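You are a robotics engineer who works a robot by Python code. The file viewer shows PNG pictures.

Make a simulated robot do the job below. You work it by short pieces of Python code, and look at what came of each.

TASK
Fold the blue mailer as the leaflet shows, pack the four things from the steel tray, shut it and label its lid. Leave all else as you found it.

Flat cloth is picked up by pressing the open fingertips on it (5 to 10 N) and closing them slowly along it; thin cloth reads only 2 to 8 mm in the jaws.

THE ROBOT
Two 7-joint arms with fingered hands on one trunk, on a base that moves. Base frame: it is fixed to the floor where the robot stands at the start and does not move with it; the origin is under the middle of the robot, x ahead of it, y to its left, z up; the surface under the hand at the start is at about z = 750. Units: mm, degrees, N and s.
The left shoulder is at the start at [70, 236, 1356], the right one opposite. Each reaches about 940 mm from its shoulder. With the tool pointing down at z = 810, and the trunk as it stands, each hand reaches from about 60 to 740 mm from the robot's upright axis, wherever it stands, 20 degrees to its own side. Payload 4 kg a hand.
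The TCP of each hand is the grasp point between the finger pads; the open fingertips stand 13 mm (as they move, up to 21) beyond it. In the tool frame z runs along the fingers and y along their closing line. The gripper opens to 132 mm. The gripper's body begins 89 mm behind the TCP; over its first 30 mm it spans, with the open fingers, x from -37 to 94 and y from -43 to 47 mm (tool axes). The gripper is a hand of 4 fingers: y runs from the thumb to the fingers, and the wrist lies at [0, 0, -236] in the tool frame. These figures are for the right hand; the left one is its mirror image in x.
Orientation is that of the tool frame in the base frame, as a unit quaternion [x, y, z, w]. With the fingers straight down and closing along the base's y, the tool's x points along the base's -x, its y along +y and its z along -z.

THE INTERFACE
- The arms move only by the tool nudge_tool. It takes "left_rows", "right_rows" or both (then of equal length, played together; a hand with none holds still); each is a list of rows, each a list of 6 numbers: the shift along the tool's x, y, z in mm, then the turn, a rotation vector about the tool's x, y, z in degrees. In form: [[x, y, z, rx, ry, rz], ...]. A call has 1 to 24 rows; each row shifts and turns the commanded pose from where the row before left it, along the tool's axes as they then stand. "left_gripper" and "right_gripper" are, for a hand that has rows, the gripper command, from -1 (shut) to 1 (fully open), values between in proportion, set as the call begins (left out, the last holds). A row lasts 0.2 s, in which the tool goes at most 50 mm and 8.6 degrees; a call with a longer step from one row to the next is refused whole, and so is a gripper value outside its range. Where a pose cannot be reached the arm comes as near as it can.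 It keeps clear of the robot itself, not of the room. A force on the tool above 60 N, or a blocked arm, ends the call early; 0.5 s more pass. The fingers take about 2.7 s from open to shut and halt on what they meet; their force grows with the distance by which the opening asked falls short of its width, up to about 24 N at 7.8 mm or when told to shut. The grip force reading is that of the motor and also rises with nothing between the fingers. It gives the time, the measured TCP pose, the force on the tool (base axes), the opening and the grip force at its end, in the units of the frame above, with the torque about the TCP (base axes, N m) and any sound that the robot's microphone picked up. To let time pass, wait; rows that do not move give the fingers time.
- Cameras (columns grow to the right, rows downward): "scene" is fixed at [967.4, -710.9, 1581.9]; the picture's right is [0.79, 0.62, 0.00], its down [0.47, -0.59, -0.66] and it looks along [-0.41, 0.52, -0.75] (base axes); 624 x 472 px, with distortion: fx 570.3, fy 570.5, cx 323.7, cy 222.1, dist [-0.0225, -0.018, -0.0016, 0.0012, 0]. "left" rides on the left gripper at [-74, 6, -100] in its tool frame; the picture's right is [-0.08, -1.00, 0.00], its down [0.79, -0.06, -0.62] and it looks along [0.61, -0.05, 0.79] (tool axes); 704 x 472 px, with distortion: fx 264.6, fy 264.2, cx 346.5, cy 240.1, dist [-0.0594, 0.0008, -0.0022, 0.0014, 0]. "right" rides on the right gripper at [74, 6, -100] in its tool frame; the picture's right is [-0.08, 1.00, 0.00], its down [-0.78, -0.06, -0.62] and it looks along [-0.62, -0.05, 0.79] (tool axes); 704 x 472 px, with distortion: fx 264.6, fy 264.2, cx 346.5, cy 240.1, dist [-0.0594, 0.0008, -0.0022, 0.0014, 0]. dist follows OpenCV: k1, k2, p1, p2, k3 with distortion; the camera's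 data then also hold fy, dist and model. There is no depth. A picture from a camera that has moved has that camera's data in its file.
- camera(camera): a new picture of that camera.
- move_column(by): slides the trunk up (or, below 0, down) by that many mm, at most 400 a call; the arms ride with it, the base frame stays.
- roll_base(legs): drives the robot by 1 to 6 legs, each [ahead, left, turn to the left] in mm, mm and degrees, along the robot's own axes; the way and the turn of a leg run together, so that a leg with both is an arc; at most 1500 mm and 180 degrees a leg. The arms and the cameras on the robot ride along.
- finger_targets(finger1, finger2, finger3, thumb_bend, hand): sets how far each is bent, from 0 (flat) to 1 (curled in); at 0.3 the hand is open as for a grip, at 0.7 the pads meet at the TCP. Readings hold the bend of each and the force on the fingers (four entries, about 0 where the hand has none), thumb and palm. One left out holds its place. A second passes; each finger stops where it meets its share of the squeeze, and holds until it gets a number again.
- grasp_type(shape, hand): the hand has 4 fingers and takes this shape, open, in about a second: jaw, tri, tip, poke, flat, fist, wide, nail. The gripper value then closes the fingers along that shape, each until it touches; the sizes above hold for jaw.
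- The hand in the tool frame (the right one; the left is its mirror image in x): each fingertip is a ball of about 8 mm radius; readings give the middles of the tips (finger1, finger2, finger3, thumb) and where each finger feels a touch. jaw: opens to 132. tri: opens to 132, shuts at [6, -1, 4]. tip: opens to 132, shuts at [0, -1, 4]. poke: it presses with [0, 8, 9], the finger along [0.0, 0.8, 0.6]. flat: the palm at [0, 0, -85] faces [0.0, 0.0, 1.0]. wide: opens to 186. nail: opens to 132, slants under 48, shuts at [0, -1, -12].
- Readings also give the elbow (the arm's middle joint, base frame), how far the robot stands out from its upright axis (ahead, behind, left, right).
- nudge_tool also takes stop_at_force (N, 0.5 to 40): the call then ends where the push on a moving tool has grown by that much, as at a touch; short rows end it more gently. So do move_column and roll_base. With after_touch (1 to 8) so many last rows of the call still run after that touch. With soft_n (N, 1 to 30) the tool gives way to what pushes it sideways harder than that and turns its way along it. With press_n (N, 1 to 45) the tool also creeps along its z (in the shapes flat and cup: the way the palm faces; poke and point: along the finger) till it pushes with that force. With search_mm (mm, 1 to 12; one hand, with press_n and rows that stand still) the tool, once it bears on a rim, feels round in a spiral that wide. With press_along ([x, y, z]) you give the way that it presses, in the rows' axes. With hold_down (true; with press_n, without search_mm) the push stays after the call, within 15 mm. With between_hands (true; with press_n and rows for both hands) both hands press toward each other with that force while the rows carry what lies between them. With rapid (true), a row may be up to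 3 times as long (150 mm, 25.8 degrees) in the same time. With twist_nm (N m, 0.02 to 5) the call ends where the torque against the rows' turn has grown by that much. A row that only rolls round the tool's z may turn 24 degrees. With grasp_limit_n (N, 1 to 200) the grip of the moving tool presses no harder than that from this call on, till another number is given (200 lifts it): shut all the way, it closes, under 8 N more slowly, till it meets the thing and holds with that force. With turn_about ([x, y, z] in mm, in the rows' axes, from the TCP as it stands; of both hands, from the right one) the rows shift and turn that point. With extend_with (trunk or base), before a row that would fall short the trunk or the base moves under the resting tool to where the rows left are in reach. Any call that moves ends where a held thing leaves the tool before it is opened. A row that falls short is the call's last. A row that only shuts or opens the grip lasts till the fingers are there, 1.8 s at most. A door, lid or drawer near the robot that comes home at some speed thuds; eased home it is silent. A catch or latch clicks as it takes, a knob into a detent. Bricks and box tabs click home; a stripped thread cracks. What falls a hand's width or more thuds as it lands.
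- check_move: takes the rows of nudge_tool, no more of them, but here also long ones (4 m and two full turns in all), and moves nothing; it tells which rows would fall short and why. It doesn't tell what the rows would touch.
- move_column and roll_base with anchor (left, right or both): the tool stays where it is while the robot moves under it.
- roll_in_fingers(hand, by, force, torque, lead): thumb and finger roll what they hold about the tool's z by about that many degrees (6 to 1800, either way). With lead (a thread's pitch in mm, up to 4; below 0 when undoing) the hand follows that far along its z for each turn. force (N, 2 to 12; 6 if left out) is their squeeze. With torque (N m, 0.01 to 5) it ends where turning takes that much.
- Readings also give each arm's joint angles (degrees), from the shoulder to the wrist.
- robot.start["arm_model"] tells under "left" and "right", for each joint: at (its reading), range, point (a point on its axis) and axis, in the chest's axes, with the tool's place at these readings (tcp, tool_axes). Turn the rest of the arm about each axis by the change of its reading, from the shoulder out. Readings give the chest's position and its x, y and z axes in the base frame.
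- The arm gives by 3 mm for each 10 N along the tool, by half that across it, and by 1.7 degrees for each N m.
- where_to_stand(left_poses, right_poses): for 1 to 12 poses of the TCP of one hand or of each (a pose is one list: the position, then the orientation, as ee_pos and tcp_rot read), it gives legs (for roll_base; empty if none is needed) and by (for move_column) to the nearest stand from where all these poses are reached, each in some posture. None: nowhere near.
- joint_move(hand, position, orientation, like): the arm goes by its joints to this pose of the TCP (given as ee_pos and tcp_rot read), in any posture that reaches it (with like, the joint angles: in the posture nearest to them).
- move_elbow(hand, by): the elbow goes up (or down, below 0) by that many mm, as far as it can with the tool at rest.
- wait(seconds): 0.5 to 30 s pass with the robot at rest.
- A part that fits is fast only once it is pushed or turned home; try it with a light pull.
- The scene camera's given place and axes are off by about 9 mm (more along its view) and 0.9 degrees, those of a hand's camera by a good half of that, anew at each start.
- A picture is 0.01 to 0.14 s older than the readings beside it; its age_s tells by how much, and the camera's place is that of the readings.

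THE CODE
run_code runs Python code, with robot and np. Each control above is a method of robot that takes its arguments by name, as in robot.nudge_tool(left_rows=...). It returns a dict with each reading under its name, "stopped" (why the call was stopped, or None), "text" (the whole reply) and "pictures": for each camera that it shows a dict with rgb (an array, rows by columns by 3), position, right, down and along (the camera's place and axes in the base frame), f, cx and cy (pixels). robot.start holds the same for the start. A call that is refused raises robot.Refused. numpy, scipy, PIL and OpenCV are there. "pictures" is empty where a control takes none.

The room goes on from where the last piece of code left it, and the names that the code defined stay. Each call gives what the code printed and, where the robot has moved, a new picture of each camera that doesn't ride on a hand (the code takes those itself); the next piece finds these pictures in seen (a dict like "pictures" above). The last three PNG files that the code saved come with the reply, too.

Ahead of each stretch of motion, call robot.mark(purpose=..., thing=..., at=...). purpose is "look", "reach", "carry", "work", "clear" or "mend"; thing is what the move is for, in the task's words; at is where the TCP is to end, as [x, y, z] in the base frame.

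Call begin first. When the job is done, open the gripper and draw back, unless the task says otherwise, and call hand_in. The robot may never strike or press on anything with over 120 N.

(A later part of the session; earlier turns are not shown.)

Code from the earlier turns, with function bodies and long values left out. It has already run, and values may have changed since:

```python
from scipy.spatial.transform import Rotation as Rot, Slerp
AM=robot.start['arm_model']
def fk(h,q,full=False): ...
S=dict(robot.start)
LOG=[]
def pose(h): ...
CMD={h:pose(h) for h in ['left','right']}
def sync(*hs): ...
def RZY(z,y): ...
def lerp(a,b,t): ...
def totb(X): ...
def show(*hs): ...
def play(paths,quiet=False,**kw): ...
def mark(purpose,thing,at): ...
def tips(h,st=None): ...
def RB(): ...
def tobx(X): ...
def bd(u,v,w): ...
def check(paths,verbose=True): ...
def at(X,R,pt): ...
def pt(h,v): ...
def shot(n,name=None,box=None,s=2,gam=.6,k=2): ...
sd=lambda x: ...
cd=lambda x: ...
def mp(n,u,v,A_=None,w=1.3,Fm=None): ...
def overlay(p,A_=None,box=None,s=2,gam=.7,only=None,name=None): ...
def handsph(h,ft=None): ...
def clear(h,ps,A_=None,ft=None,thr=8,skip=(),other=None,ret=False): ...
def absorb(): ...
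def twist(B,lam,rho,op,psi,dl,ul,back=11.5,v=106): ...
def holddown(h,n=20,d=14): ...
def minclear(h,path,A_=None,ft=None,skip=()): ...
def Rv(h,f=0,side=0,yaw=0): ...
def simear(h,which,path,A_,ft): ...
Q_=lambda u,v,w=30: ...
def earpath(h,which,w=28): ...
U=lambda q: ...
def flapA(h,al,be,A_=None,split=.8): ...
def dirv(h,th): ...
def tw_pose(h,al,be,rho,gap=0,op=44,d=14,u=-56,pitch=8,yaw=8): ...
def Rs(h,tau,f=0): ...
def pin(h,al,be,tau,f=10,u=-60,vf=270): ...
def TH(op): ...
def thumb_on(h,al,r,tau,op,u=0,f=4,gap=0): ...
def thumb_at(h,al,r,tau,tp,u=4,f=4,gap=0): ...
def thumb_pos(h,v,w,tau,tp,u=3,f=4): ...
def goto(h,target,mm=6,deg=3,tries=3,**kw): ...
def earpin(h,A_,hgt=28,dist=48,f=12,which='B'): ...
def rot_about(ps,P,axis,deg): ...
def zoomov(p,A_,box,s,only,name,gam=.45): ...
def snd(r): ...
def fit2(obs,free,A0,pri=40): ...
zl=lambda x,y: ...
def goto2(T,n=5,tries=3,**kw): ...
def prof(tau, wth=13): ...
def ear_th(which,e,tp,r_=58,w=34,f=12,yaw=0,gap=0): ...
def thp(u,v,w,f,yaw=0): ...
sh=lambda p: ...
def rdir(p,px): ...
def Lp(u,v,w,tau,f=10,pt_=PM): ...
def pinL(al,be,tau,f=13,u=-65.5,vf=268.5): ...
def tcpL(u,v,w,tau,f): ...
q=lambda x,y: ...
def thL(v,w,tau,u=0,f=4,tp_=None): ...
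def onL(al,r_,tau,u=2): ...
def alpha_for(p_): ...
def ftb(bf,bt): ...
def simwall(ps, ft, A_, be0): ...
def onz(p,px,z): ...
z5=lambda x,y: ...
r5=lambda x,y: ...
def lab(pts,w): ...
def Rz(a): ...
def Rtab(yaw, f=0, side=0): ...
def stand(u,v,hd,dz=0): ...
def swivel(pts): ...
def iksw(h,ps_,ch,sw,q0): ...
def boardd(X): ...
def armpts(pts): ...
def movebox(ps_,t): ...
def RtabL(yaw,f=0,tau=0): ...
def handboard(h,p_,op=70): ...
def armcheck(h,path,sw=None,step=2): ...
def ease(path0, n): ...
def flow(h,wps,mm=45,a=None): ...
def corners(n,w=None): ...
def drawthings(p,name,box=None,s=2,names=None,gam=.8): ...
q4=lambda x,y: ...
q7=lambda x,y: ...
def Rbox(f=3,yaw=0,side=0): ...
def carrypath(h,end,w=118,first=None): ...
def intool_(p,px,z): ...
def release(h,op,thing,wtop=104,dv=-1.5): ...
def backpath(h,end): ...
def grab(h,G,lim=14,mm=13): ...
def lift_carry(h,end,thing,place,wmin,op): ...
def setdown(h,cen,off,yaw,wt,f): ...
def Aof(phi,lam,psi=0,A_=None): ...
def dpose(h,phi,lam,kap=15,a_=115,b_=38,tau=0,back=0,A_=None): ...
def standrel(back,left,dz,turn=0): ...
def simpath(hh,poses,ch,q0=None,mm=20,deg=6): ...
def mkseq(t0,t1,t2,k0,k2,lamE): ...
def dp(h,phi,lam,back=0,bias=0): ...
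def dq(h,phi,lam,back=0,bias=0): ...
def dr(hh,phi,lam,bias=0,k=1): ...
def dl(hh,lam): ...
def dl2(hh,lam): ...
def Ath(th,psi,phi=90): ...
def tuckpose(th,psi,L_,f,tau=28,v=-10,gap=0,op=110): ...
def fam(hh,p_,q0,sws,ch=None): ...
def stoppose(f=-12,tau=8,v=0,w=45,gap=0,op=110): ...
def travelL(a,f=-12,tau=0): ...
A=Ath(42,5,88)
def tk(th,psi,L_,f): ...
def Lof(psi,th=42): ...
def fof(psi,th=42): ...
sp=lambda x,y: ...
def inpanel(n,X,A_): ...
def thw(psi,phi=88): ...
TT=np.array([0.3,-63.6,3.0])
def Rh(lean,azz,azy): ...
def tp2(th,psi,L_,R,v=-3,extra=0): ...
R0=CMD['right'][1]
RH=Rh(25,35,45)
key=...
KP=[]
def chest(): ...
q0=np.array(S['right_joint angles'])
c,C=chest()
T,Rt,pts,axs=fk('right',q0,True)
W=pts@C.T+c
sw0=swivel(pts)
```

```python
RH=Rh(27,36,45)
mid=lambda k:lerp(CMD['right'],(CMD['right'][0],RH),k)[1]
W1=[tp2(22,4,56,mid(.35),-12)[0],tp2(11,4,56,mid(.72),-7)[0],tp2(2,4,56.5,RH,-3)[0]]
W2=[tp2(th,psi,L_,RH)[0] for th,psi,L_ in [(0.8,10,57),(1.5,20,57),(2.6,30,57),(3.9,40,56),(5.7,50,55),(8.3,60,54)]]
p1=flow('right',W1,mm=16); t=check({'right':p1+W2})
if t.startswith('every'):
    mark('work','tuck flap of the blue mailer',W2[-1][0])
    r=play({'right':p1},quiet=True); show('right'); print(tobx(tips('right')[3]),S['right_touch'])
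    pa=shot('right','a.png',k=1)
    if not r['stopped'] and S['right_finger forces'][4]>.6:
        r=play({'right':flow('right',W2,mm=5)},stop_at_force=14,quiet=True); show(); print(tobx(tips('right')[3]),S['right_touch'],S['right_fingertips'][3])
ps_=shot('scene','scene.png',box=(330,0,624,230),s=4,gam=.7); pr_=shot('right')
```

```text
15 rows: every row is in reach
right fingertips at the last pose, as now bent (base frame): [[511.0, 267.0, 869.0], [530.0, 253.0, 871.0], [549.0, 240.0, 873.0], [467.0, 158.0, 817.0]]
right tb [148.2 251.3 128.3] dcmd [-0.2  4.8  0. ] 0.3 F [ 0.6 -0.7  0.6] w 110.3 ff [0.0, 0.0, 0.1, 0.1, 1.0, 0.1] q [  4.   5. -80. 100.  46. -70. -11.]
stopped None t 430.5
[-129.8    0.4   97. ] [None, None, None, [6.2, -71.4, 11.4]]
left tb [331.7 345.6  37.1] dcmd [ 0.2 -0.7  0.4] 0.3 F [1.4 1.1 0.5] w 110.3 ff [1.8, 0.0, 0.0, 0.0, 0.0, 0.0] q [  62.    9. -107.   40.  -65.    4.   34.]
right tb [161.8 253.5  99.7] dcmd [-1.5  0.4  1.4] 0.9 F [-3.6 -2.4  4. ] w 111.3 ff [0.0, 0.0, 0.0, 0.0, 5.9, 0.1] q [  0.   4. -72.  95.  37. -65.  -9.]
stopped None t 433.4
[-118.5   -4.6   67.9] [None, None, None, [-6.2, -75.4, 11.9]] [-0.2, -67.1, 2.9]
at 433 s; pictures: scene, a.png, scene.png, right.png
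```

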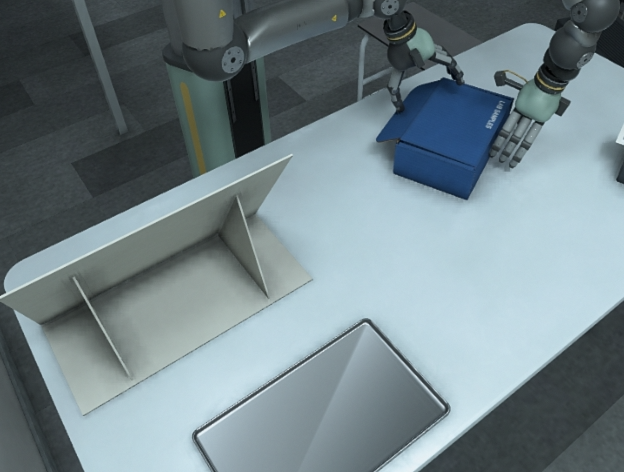

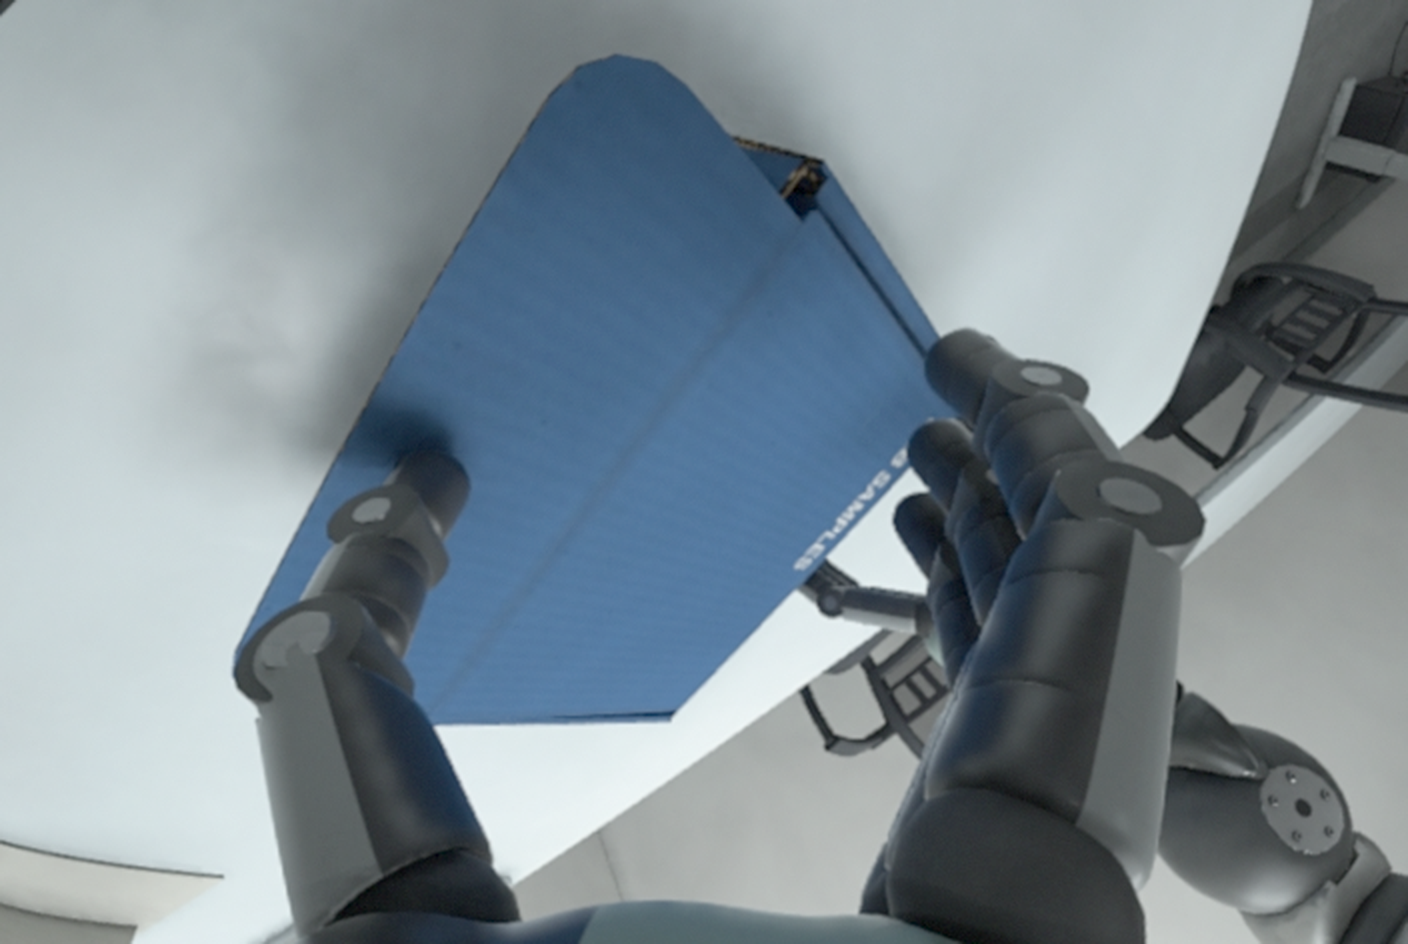

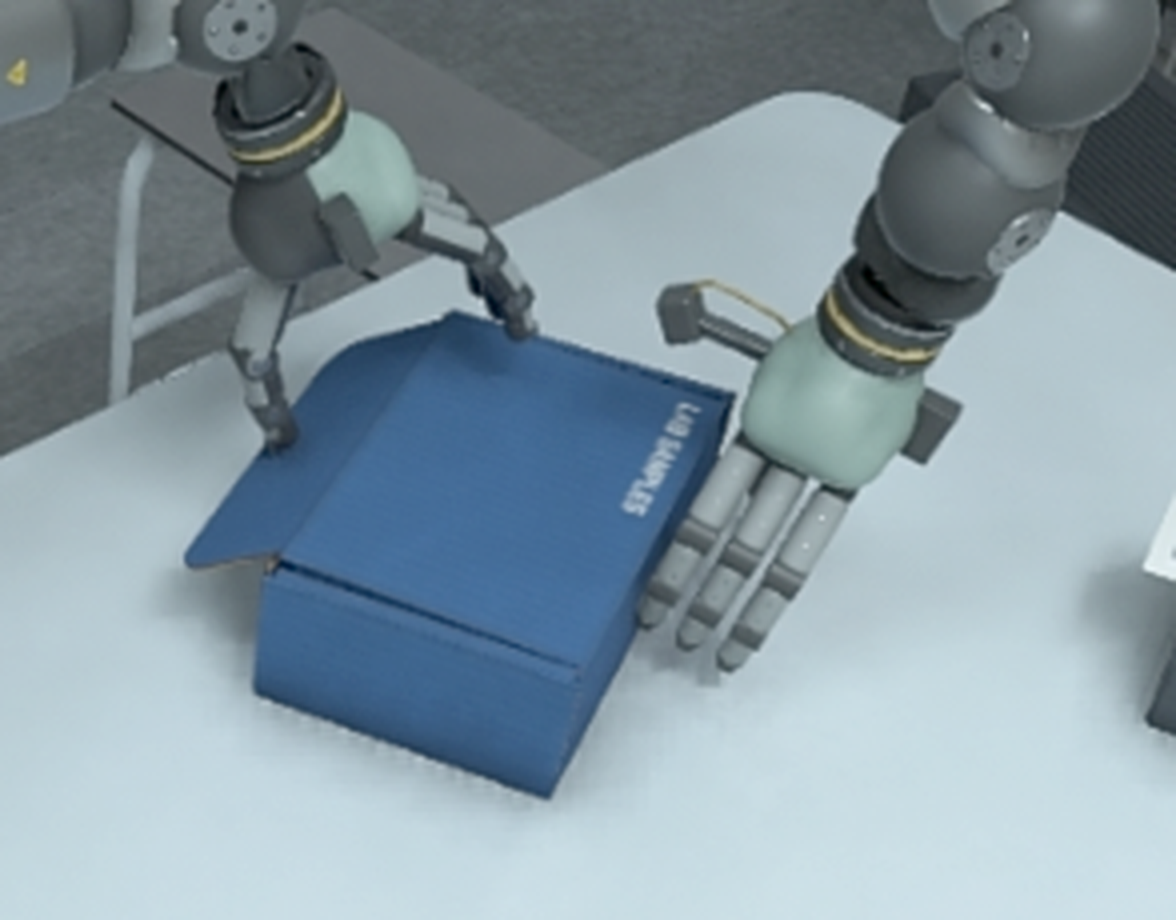

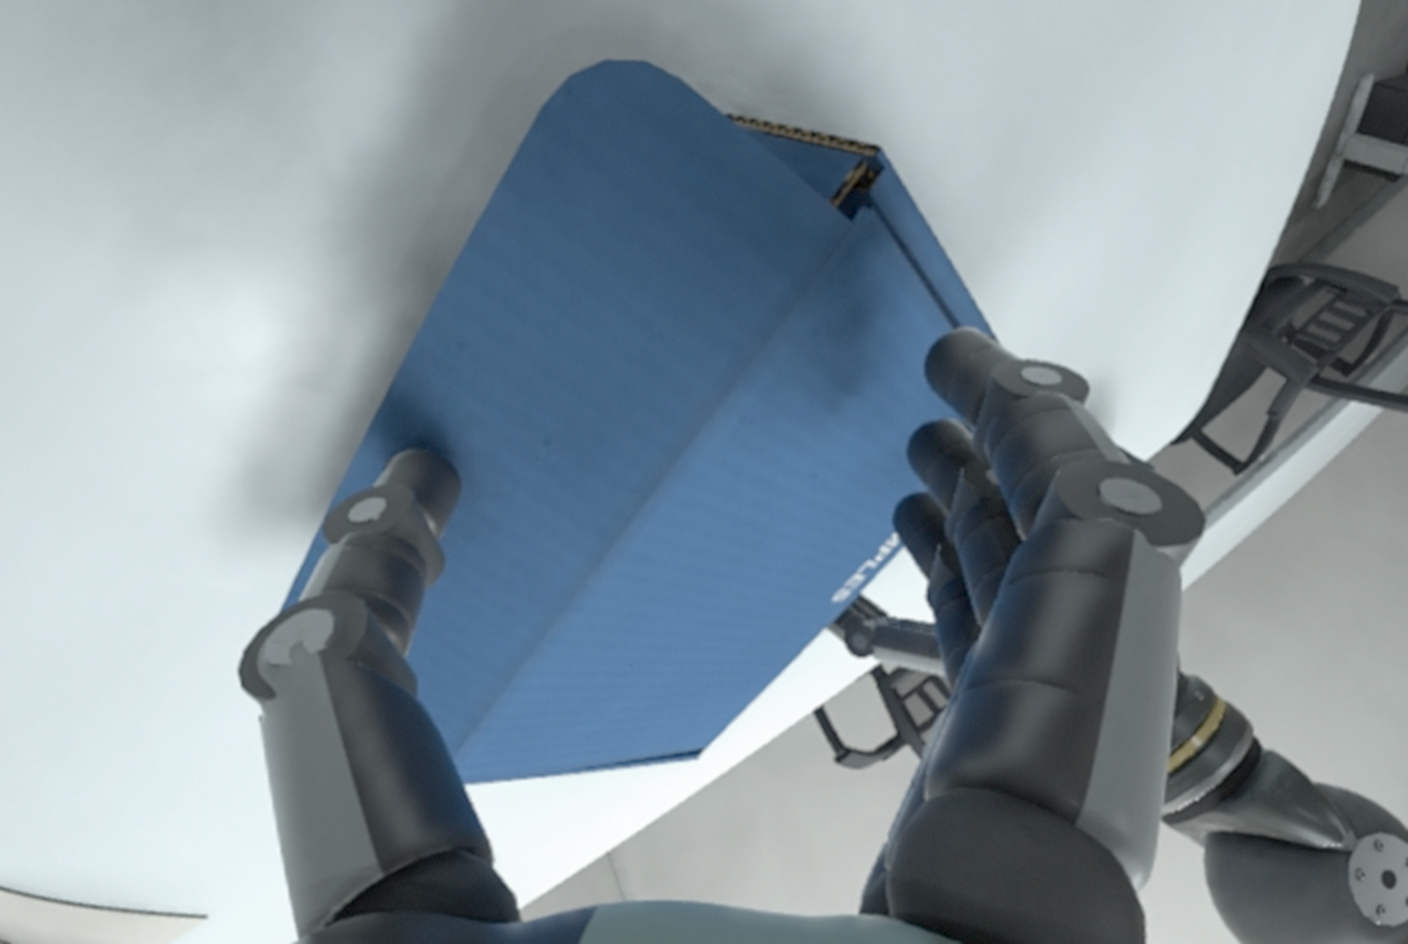

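```python
pl_=shot('left')
obs=[(ps_,'lid',313,-115,0,sp(282,557)),(ps_,'lid',158,-115,0,sp(580,668)),(ps_,'base',-80,-129.4,0,sp(254,692)),(ps_,'base',80,-129.4,0,sp(550,799)),(ps_,'tuck',378,-104,1.3,sp(189,568)),
     (ps_,'B',158,123.2,0,sp(736,395)),
     (pr_,'F',-155.6,123.2,0,q(876,148),.5),(pr_,'tuck',313,110,0,q(851,217),.5),(pr_,'tuck',363,110,0,q(647,62),.5),(pr_,'tuck',378,104,0,q(600,61),.5),(pr_,'tuck',385.5,88,0,q(543,108),.5),(pr_,'lid',158,-115,0,q(697,752),.5)]
A1=fit2(obs,['lid','tuck','du','dv','dyaw','F'],Ath(3,35,88),pri=20)
print('theta',180-A1['B']-A1['lid'])
overlay(ps_,A1,box=(350,0,604,210),s=5,name='o1.png'); overlay(pr_,A1,name='o2.png',only=['lid','tuck','F']); overlay(pl_,A1,name='o3.png',only=['lid','B'])
print('thumb in tuck',inpanel('tuck',tips('right')[3],A1)-[313,0,0],'left f1 in B',inpanel('B',tips('left')[0],A1),inpanel('B',tips('left')[3],A1),S['left_touch'])
print(RB().T@np.array(S['right_contact_force']),RB().T@np.array(S['left_contact_force']))
```

```text
{'lid': np.float64(91.5), 'tuck': np.float64(37.6), 'du': np.float64(0.1), 'dv': np.float64(3.1), 'dyaw': np.float64(1.2), 'F': np.float64(93.9)}
[[0.1, 0.3], [1.5, -1.5], [-2.5, 0.4], [-2.2, 0.1], [0.3, 1.7], [-1.3, -0.9], [-2.6, 1.7], [-1.6, -1.3], [5.7, 2.7], [0.0, -1.3], [-1.9, -1.7], [3.3, -0.8]]
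theta 0.5111487420087002
thumb in tuck [ 44.7  -5.3 -15.1] left f1 in B [113.8 -14.4  -9.2] [112.5 112.4 -34.1] [[-29.2, 62.8, 8.0], None, None, None]
[-4.3 -0.7  4. ] [1.7 0.4 0.5]
at 433 s; pictures: o1.png, o2.png, o3.png
```

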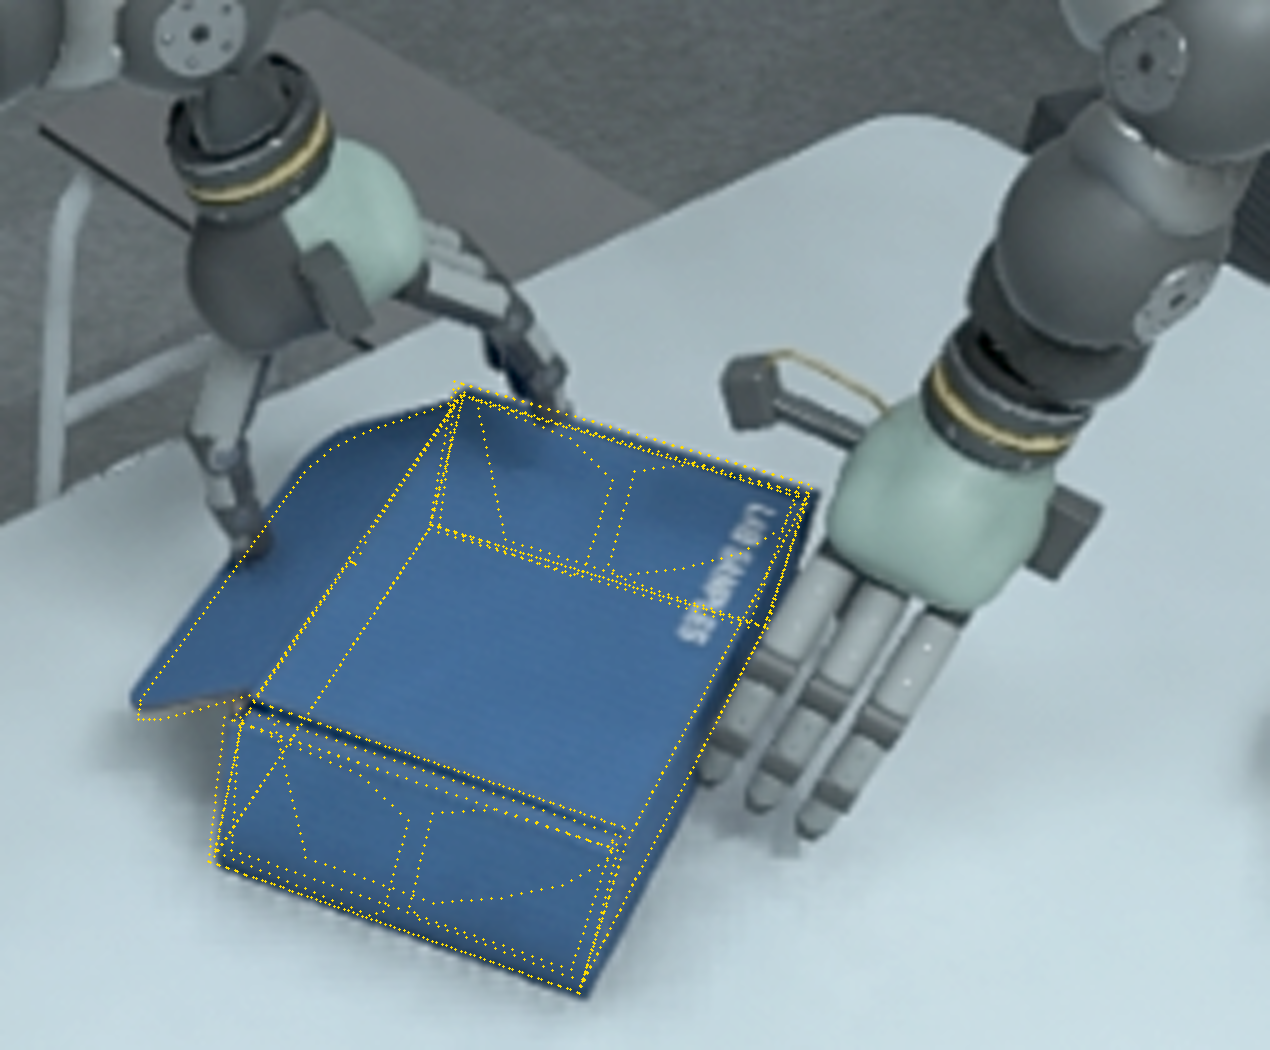

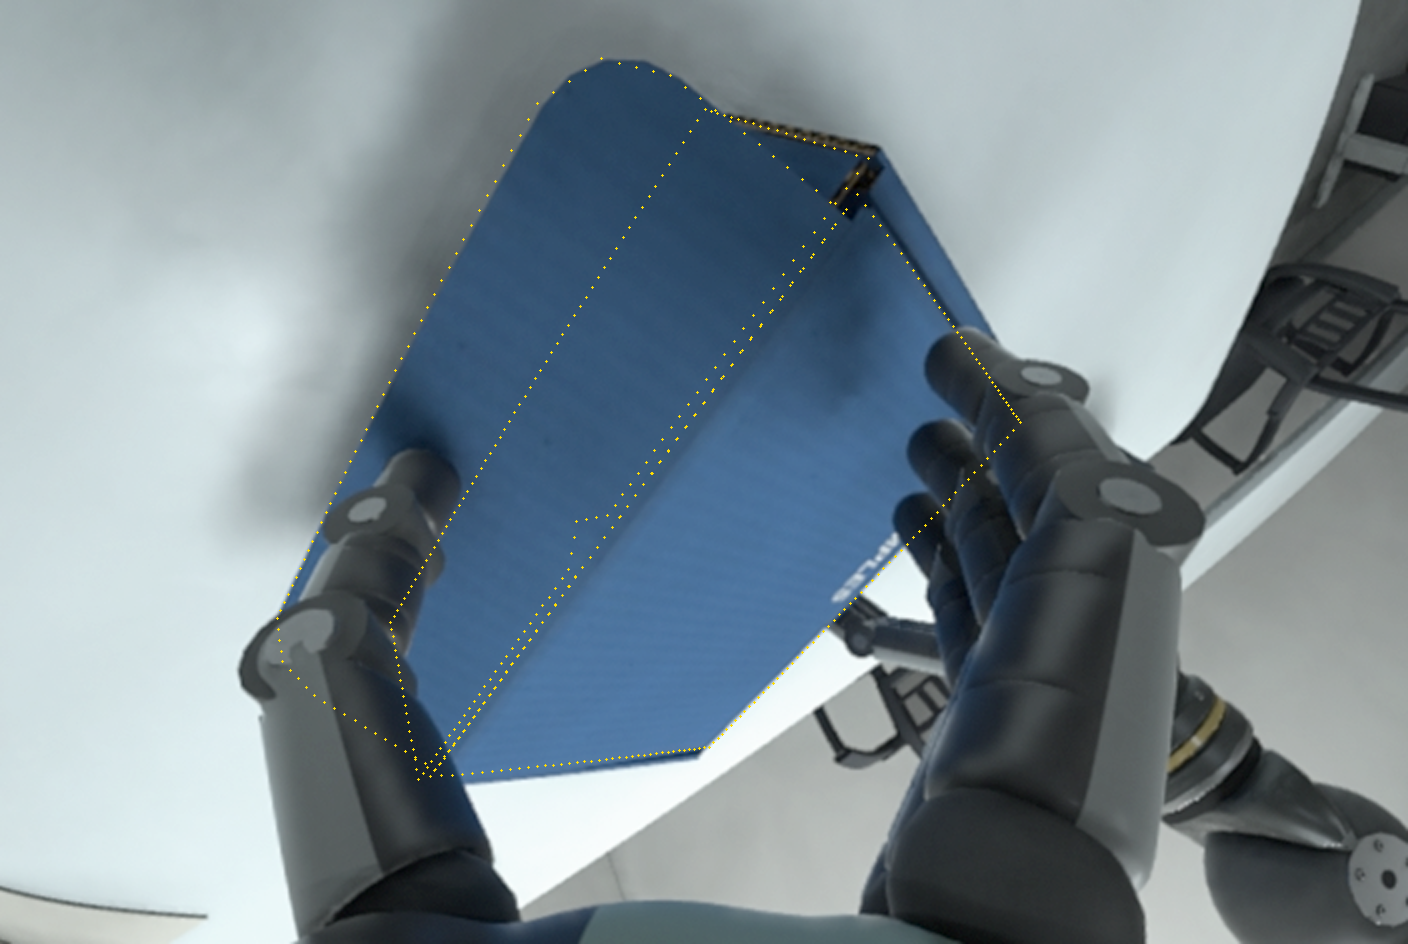

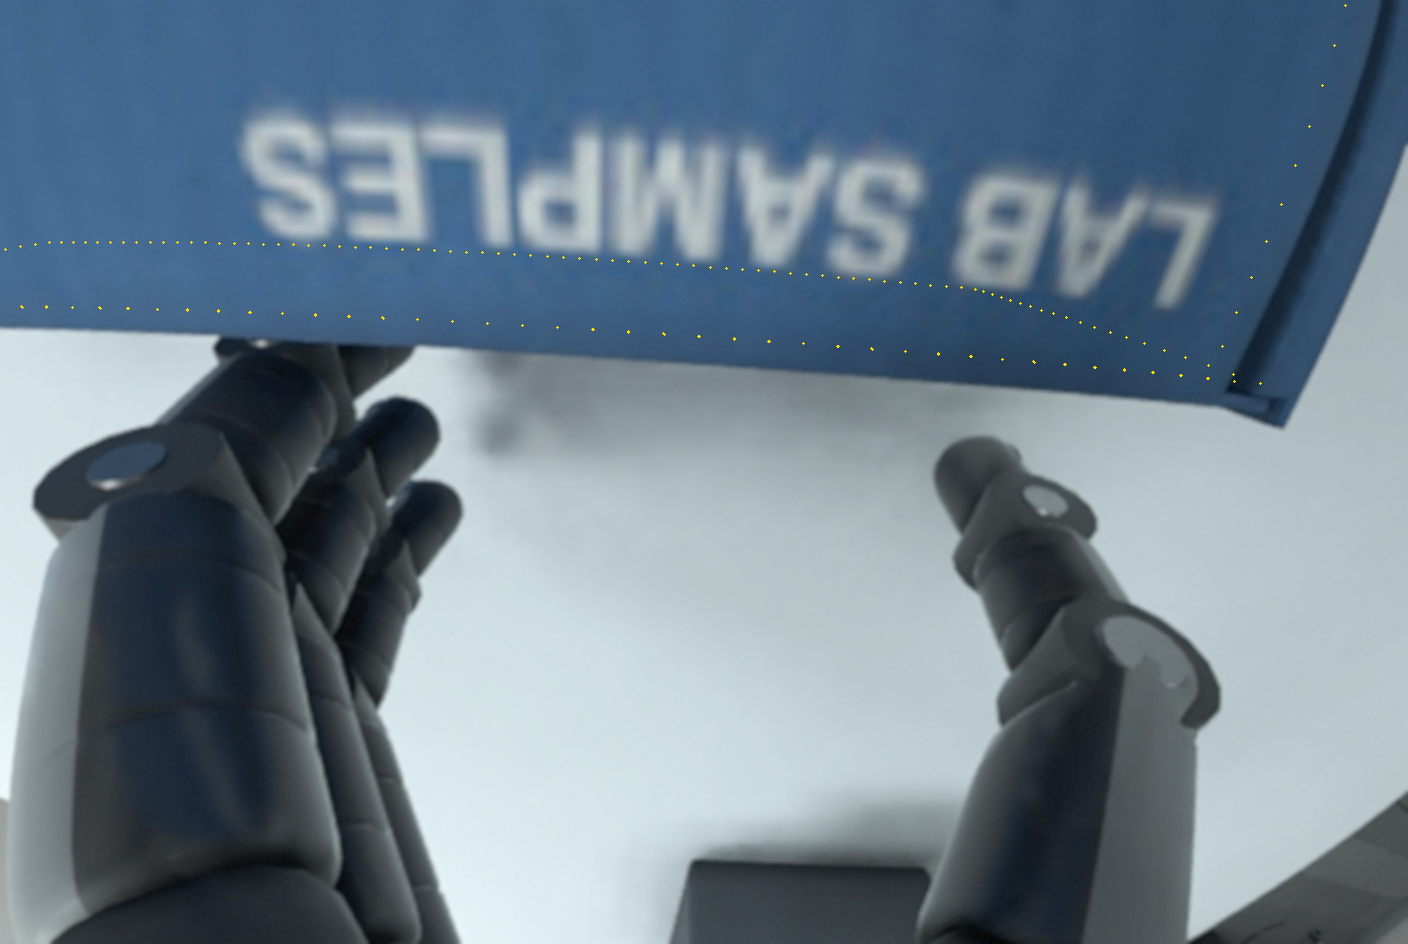

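```python
obs2=obs[:8]+obs[9:]+[(pl_,'lid',157,115,0,q(1226,400),.3),(pl_,'B',158,123.2,0,q(1268,418),.3),(ps_,'base',79,-129.4,80.5,sp(580,679),.5)]
A1=fit2(obs2,['lid','tuck','du','dv','dyaw','F','B'],dict(A1),pri=10)
print('theta',180-A1['B']-A1['lid'])
print('thumb in tuck',inpanel('tuck',tips('right')[3],A1)-[313,0,0],'left f1 in B',inpanel('B',tips('left')[0],A1))
print('wall corner in tuck',inpanel('tuck',mp('F',-155.6,20,A1,w=0),A1)-[313,0,0], tobx(mp('F',-155.6,20,A1,w=0)),tobx(mp('lid',313,0,A1,w=2.7)),tobx(mp('lid',158,0,A1,w=2.7)))
sp_,nm_=handsph('left'); Wl=tobx(pose('left')[0]+sp_[:,:3]@pose('left')[1].T); print([(n,Wl[i].round(0).tolist()) for i,n in enumerate(nm_) if n in('cam','strut','f1tip','thtip')])
overlay(ps_,A1,box=(350,0,604,210),s=5,name='o1.png'); overlay(pr_,A1,name='o2.png',only=['lid','tuck','F'])
```

```text
{'lid': np.float64(88.7), 'tuck': np.float64(38.3), 'du': np.float64(4.4), 'dv': np.float64(3.9), 'dyaw': np.float64(1.0), 'F': np.float64(90.8), 'B': np.float64(90.5)}
[[0.6, -0.2], [1.9, -1.6], [-0.6, 0.8], [-0.2, 0.7], [0.9, 1.4], [-0.7, -1.0], [-1.7, 1.2], [0.1, -1.2], [2.0, -1.1], [0.0, -1.6], [3.6, -0.9], [-2.1, -0.4], [-2.0, -2.5], [-0.2, 0.5]]
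theta 0.7883293917384719
thumb in tuck [ 45.7  -6.3 -15.3] left f1 in B [113.3 -14.9  -6.4]
wall corner in tuck [ 4.8 20.   3.3] [-75.2  22.4  78. ] [-72.3   2.5  81.1] [82.7  5.3 79. ]
[('f1tip', [91.0, -9.0, 36.0]), ('thtip', [113.0, 118.0, 34.0]), ('cam', [58.0, 47.0, 155.0]), ('strut', [81.0, 49.0, 169.0])]
at 433 s; pictures: o1.png, o2.png
```

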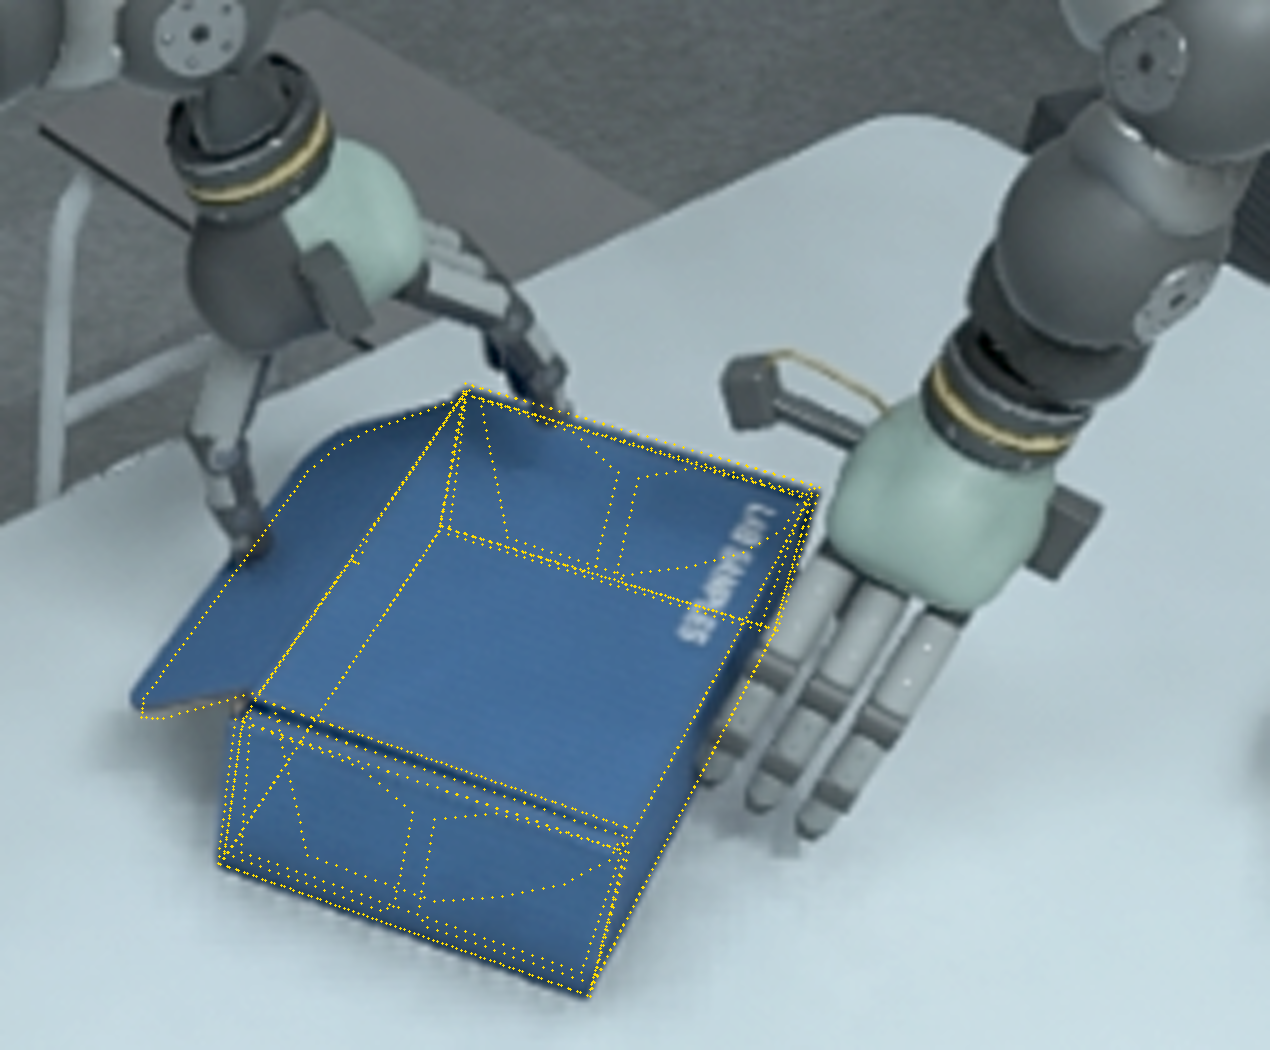

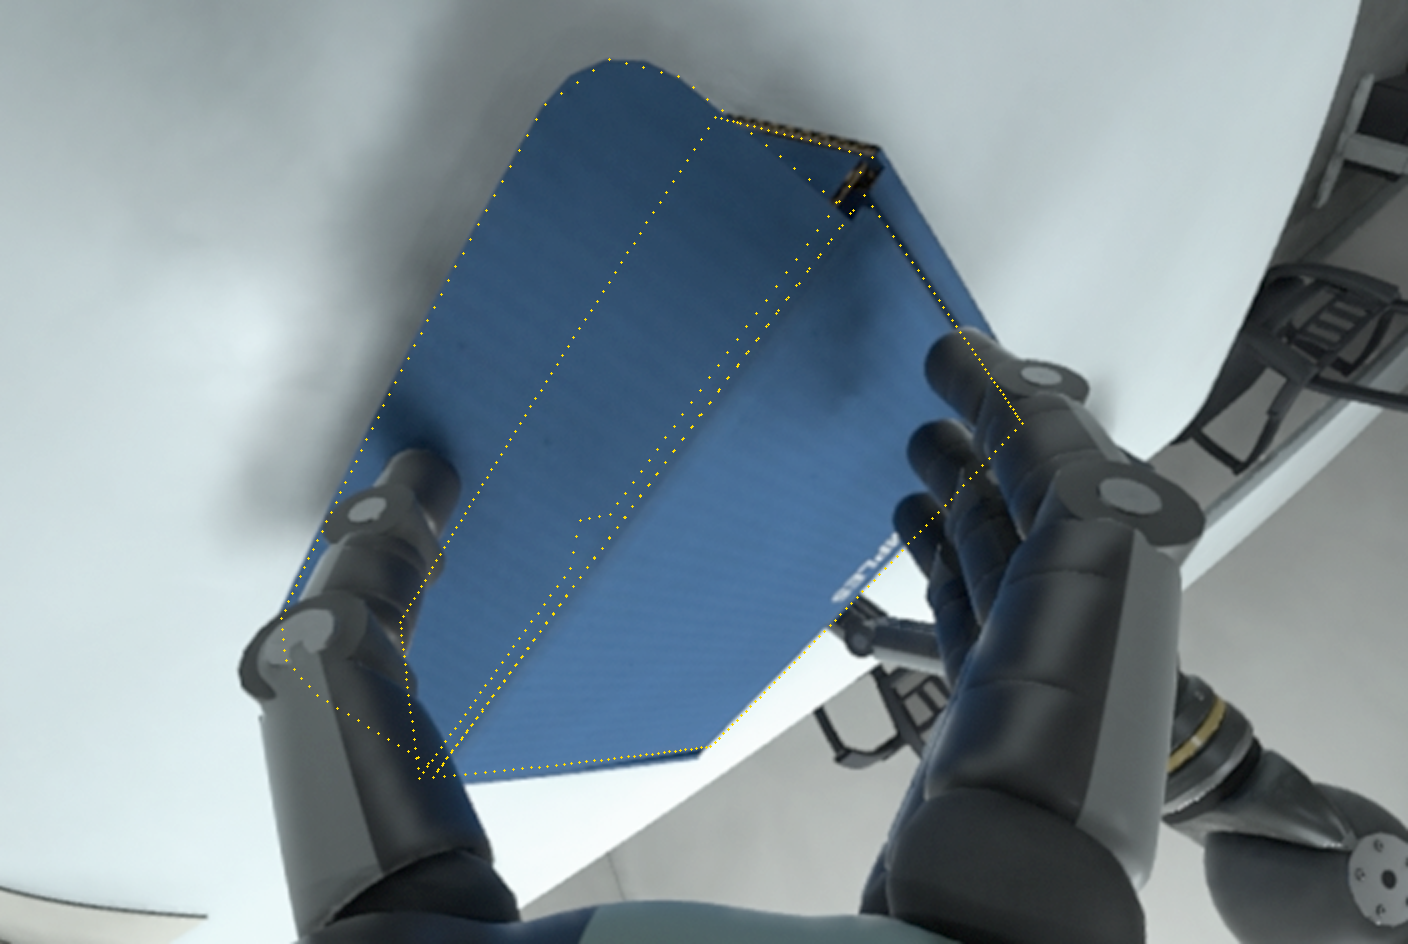

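```python
A.update(du=2.4,dv=3.5,dyaw=1.0,dw=2.0,F=90.5,B=90.0)
print('now',inpanel('tuck',tips('right')[3],Ath(.8,37,88))-[313,0,0])
KK=[(1,46,46.5),(1.5,55,46),(2.3,63,45.5),(3.5,70,45),(9,75.5,44),(15,81,43),(22,88,42.5),(28,95,42),(29.5,101,41.5),(28,106,41),(23,104,41),(19,100,41)]
Lup=(CMD['left'][0]+[0,0,27],CMD['left'][1]); KP=[]
for th,psi,L_ in KK:
    P_,nail,Aa=tp2(th,psi,L_,RH,v=-4,extra=-3); KP.append(P_)
    print(th,psi,'thumb',tobx(P_[0]+P_[1]@TT).round(0),'nail',nail,'tip',tobx(mp('tuck',385.5,0,Aa))[[0,2]].round(0),clear('right',P_,Aa,thr=16,other=('left',Lup),skip=('tuck',)))
print('cmd now',tobx(CMD['right'][0]+CMD['right'][1]@TT))
t=check({'right':KP,'left':[Lup]})
if t.startswith('every'):
    a=CMD['right']; l=CMD['left']; nb=bd(-.62,0,.79)
    mark('work','tuck flap of the blue mailer',KP[3][0])
    r=play({'left':[(l[0]+bd(1.5,0,0)+[0,0,2],l[1]),(l[0]+bd(2.5,0,0)+[0,0,11],l[1]),(l[0]+bd(2,0,0)+[0,0,22],l[1]),Lup],'right':[(a[0]+nb*3,a[1])]*4},quiet=True)
    if not r['stopped']:
        r=play({'right':flow('right',KP[:4],mm=5)},stop_at_force=12,quiet=True)
    show(); print(tobx(tips('right')[3]),S['right_touch'],S['right_fingertips'][3],RB().T@np.array(S['right_contact_force']),RB().T@np.array(S['left_contact_force']))
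ps_=shot('scene','scene.png',box=(330,0,624,230),s=4,gam=.7); pr_=shot('right')
```

```text
now [ 46.2  -6.  -11.8]
1 46 thumb [-113.   -3.   58.] nail 10.4 tip [-125.   34.] 
1.5 55 thumb [-107.   -2.   54.] nail 9.5 tip [-117.   28.] lid:f1tip+12
2.3 63 thumb [-102.   -2.   52.] nail 8.5 tip [-109.   25.] lid:f1tip+8
3.5 70 thumb [-98.  -2.  53.] nail 7.7 tip [-102.   25.] F:thtip+12 lid:f1tip+7
9 75.5 thumb [-96.  -2.  69.] nail 7.7 tip [-101.   40.] F:thtip+10 lid:f1tip+12
15 81 thumb [-92.  -2.  86.] nail 7.7 tip [-98.  56.] F:thtip+8
22 88 thumb [-86.  -2. 105.] nail 7.7 tip [-92.  74.] F:thtip+15
28 95 thumb [-79.  -2. 119.] nail 7.6 tip [-84.  88.] 
29.5 101 thumb [-74.  -2. 122.] nail 6.8 tip [-77.  90.] other:f3tip+15
28 106 thumb [-71.  -2. 117.] nail 5.7 tip [-71.  84.] other:f3tip+14
23 104 thumb [-75.  -2. 104.] nail 5.2 tip [-73.  71.] F:thtip+11
19 100 thumb [-79.  -2.  93.] nail 5.2 tip [-77.  61.] F:thtip+2
cmd now [-114.8   -3.    67.2]
12 rows: every row is in reach
left fingertips at the last pose, as now bent (base frame): [[671.0, 185.0, 814.0], [693.0, 189.0, 810.0], [715.0, 193.0, 804.0], [672.0, 315.0, 812.0]]
right fingertips at the last pose, as now bent (base frame): [[547.0, 273.0, 895.0], [566.0, 260.0, 897.0], [584.0, 247.0, 899.0], [501.0, 162.0, 841.0]]
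left tb [333.6 347.1  66.5] dcmd [2.2 0.8 2.8] 0.4 F [ 4.3  0.9 -0.6] w 110.1 ff [4.2, 0.1, 0.1, 0.1, 0.1, 0.1] q [  65.   12. -107.   49.  -67.    2.   38.]
right tb [175.9 261.8  85.5] dcmd [-2.5  1.2  0.9] 0.9 F [-5.5 -0.8  2.9] w 110.6 ff [0.0, 0.1, 0.0, 0.0, 5.6, 0.1] q [ -1.   3. -68.  91.  31. -62.  -7.]
stopped None t 436.9
[-102.    -2.8   53.5] [None, None, None, [-5.6, -69.9, 11.5]] [-0.6, -67.1, 2.8] [-5.3  1.5  2.9] [ 4.3 -0.9 -0.6]
at 437 s; pictures: scene, scene.png, right.png
```

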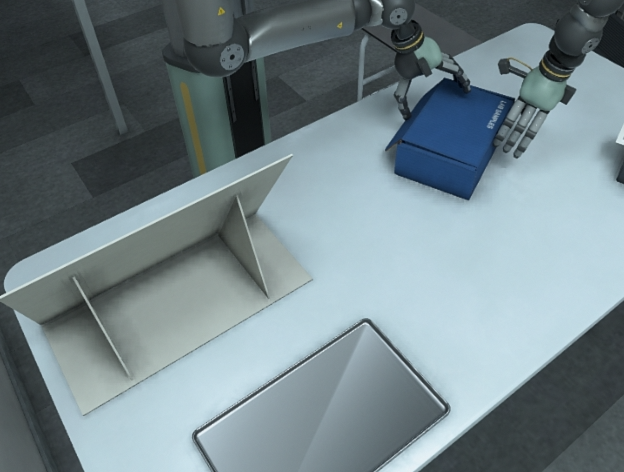

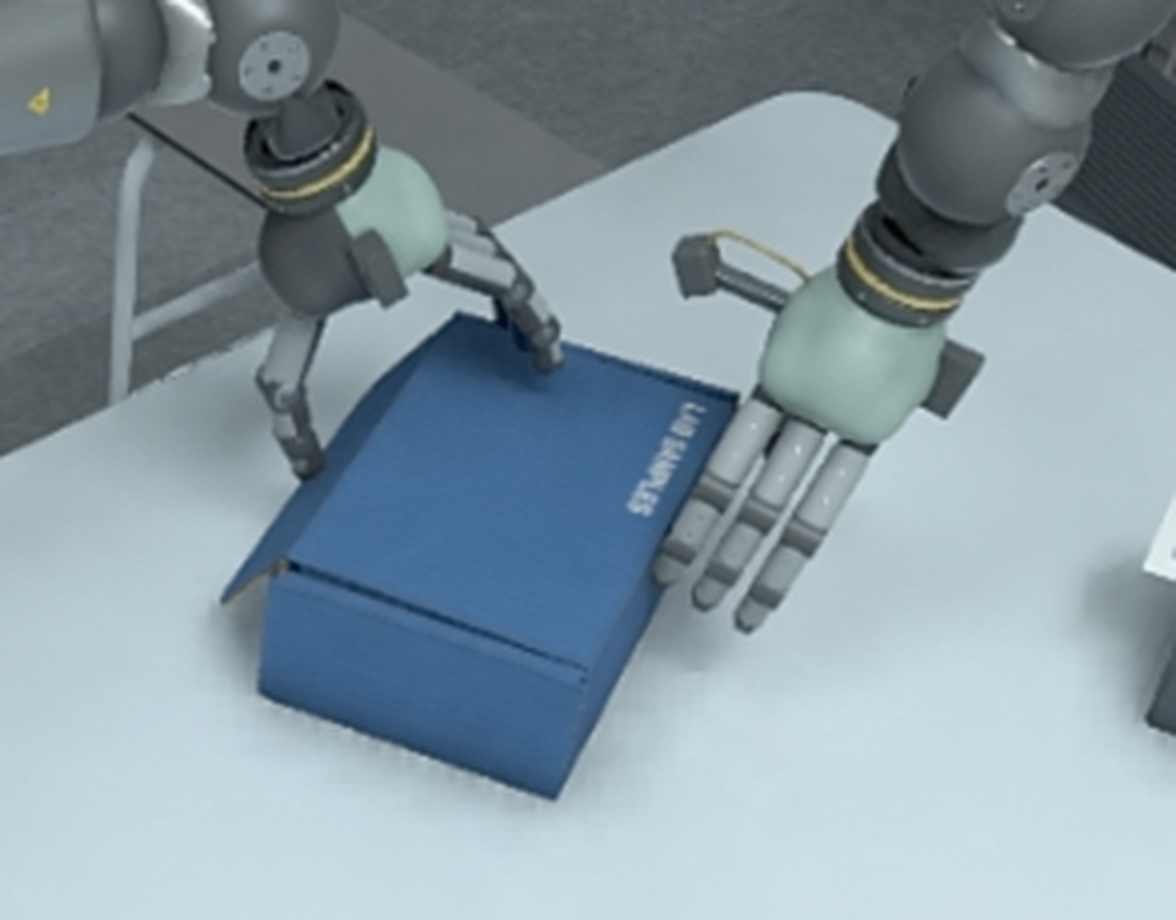

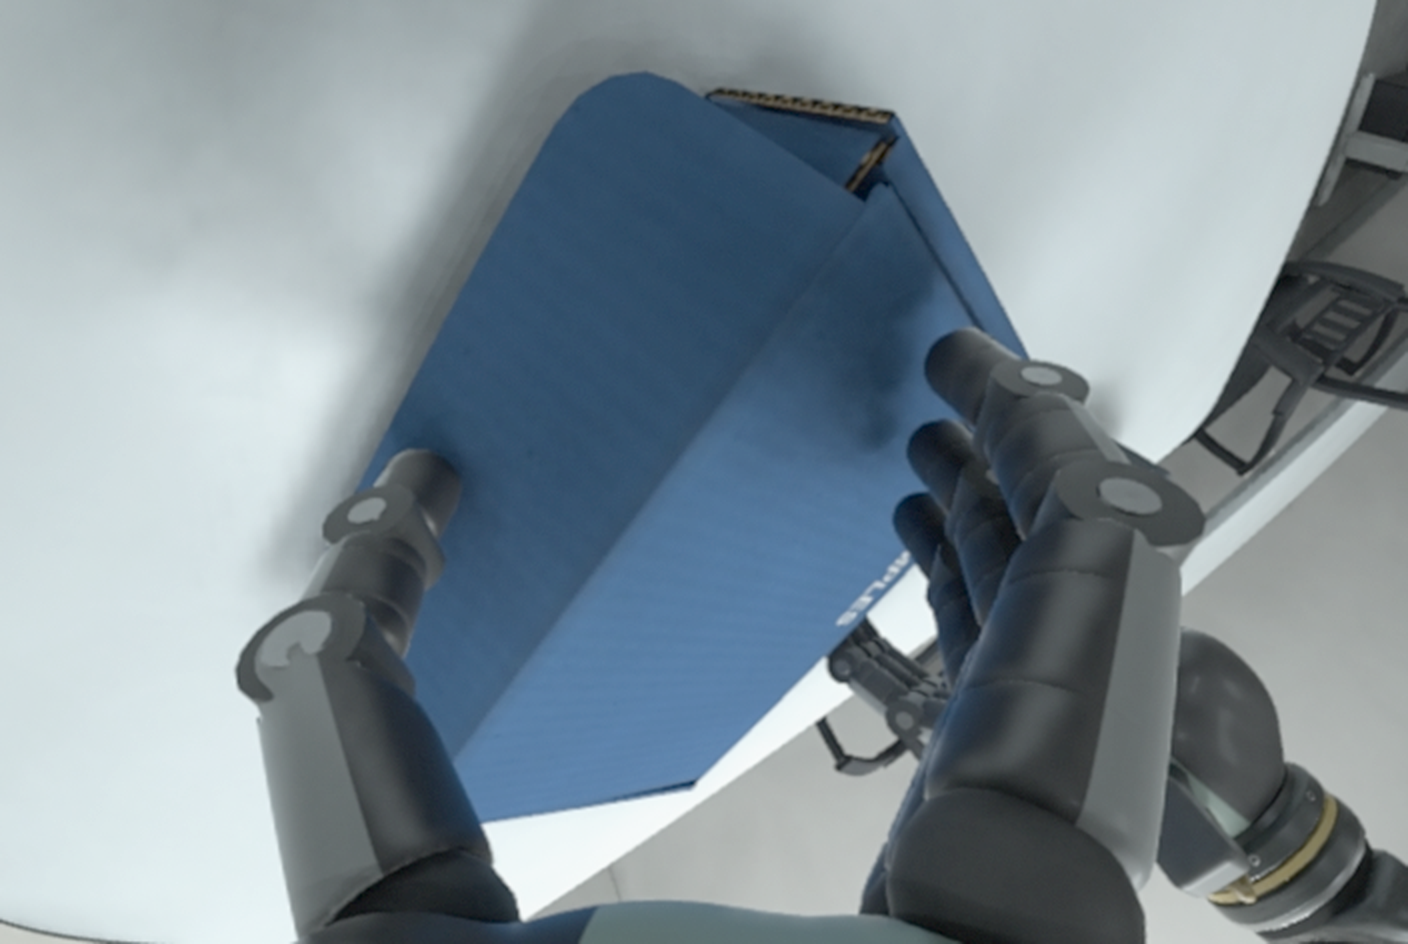

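```python
obs=[(ps_,'lid',313,-115,0,sp(289,560)),(ps_,'lid',158,-115,0,sp(586,669)),(ps_,'base',-80,-129.4,0,sp(259,693)),(ps_,'base',80,-129.4,0,sp(556,800)),(ps_,'tuck',378,-104,1.3,sp(223,600)),
     (ps_,'B',158,123.2,0,sp(740,396)),
     (pr_,'F',-155.6,123.2,0,q(891,120),.5),(pr_,'F',-79,123.2,0,q(712,93),.5),(pr_,'tuck',313,110,0,q(864,199),.5),(pr_,'tuck',378,104,0,q(612,76),.5),(pr_,'tuck',385.5,88,0,q(560,123),.5),(pr_,'lid',158,-115,0,q(694,783),.5)]
A1=fit2(obs,['lid','tuck','du','dv','dyaw','F','dw'],Ath(1.5,58,88),pri=10)
print('theta',180-A1['B']-A1['lid'])
print('thumb in tuck',inpanel('tuck',tips('right')[3],A1)-[313,0,0],'left f1 in B',inpanel('B',tips('left')[0],A1))
print('wall corner in tuck',inpanel('tuck',mp('F',-155.6,20,A1,w=0),A1)-[313,0,0], tobx(mp('F',-155.6,20,A1,w=0)),tobx(mp('lid',313,0,A1,w=2.7)),tobx(mp('lid',158,0,A1,w=2.7)))
overlay(ps_,A1,box=(350,0,604,210),s=5,name='o1.png'); overlay(pr_,A1,name='o2.png',only=['lid','tuck','F'])
```

```text
{'lid': np.float64(90.0), 'tuck': np.float64(56.1), 'du': np.float64(6.3), 'dv': np.float64(2.2), 'dyaw': np.float64(0.5), 'F': np.float64(88.9), 'dw': np.float64(0.9)}
[[-0.7, 0.1], [0.9, -1.2], [-1.6, 0.6], [-1.6, 1.0], [-0.8, 1.9], [-0.2, -0.5], [-0.6, 0.4], [-0.5, 0.7], [0.5, 0.1], [1.5, -0.7], [-0.4, -0.6], [3.2, 0.1]]
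theta -0.0073246633857451116
thumb in tuck [ 41.1  -4.  -10. ] left f1 in B [143.3 -11.9  -7. ]
wall corner in tuck [ 5.3 20.  -2.1] [-75.7  21.4  78.8] [-69.7   1.5  79.9] [85.3  3.  79.9]
at 437 s; pictures: o1.png, o2.png
```

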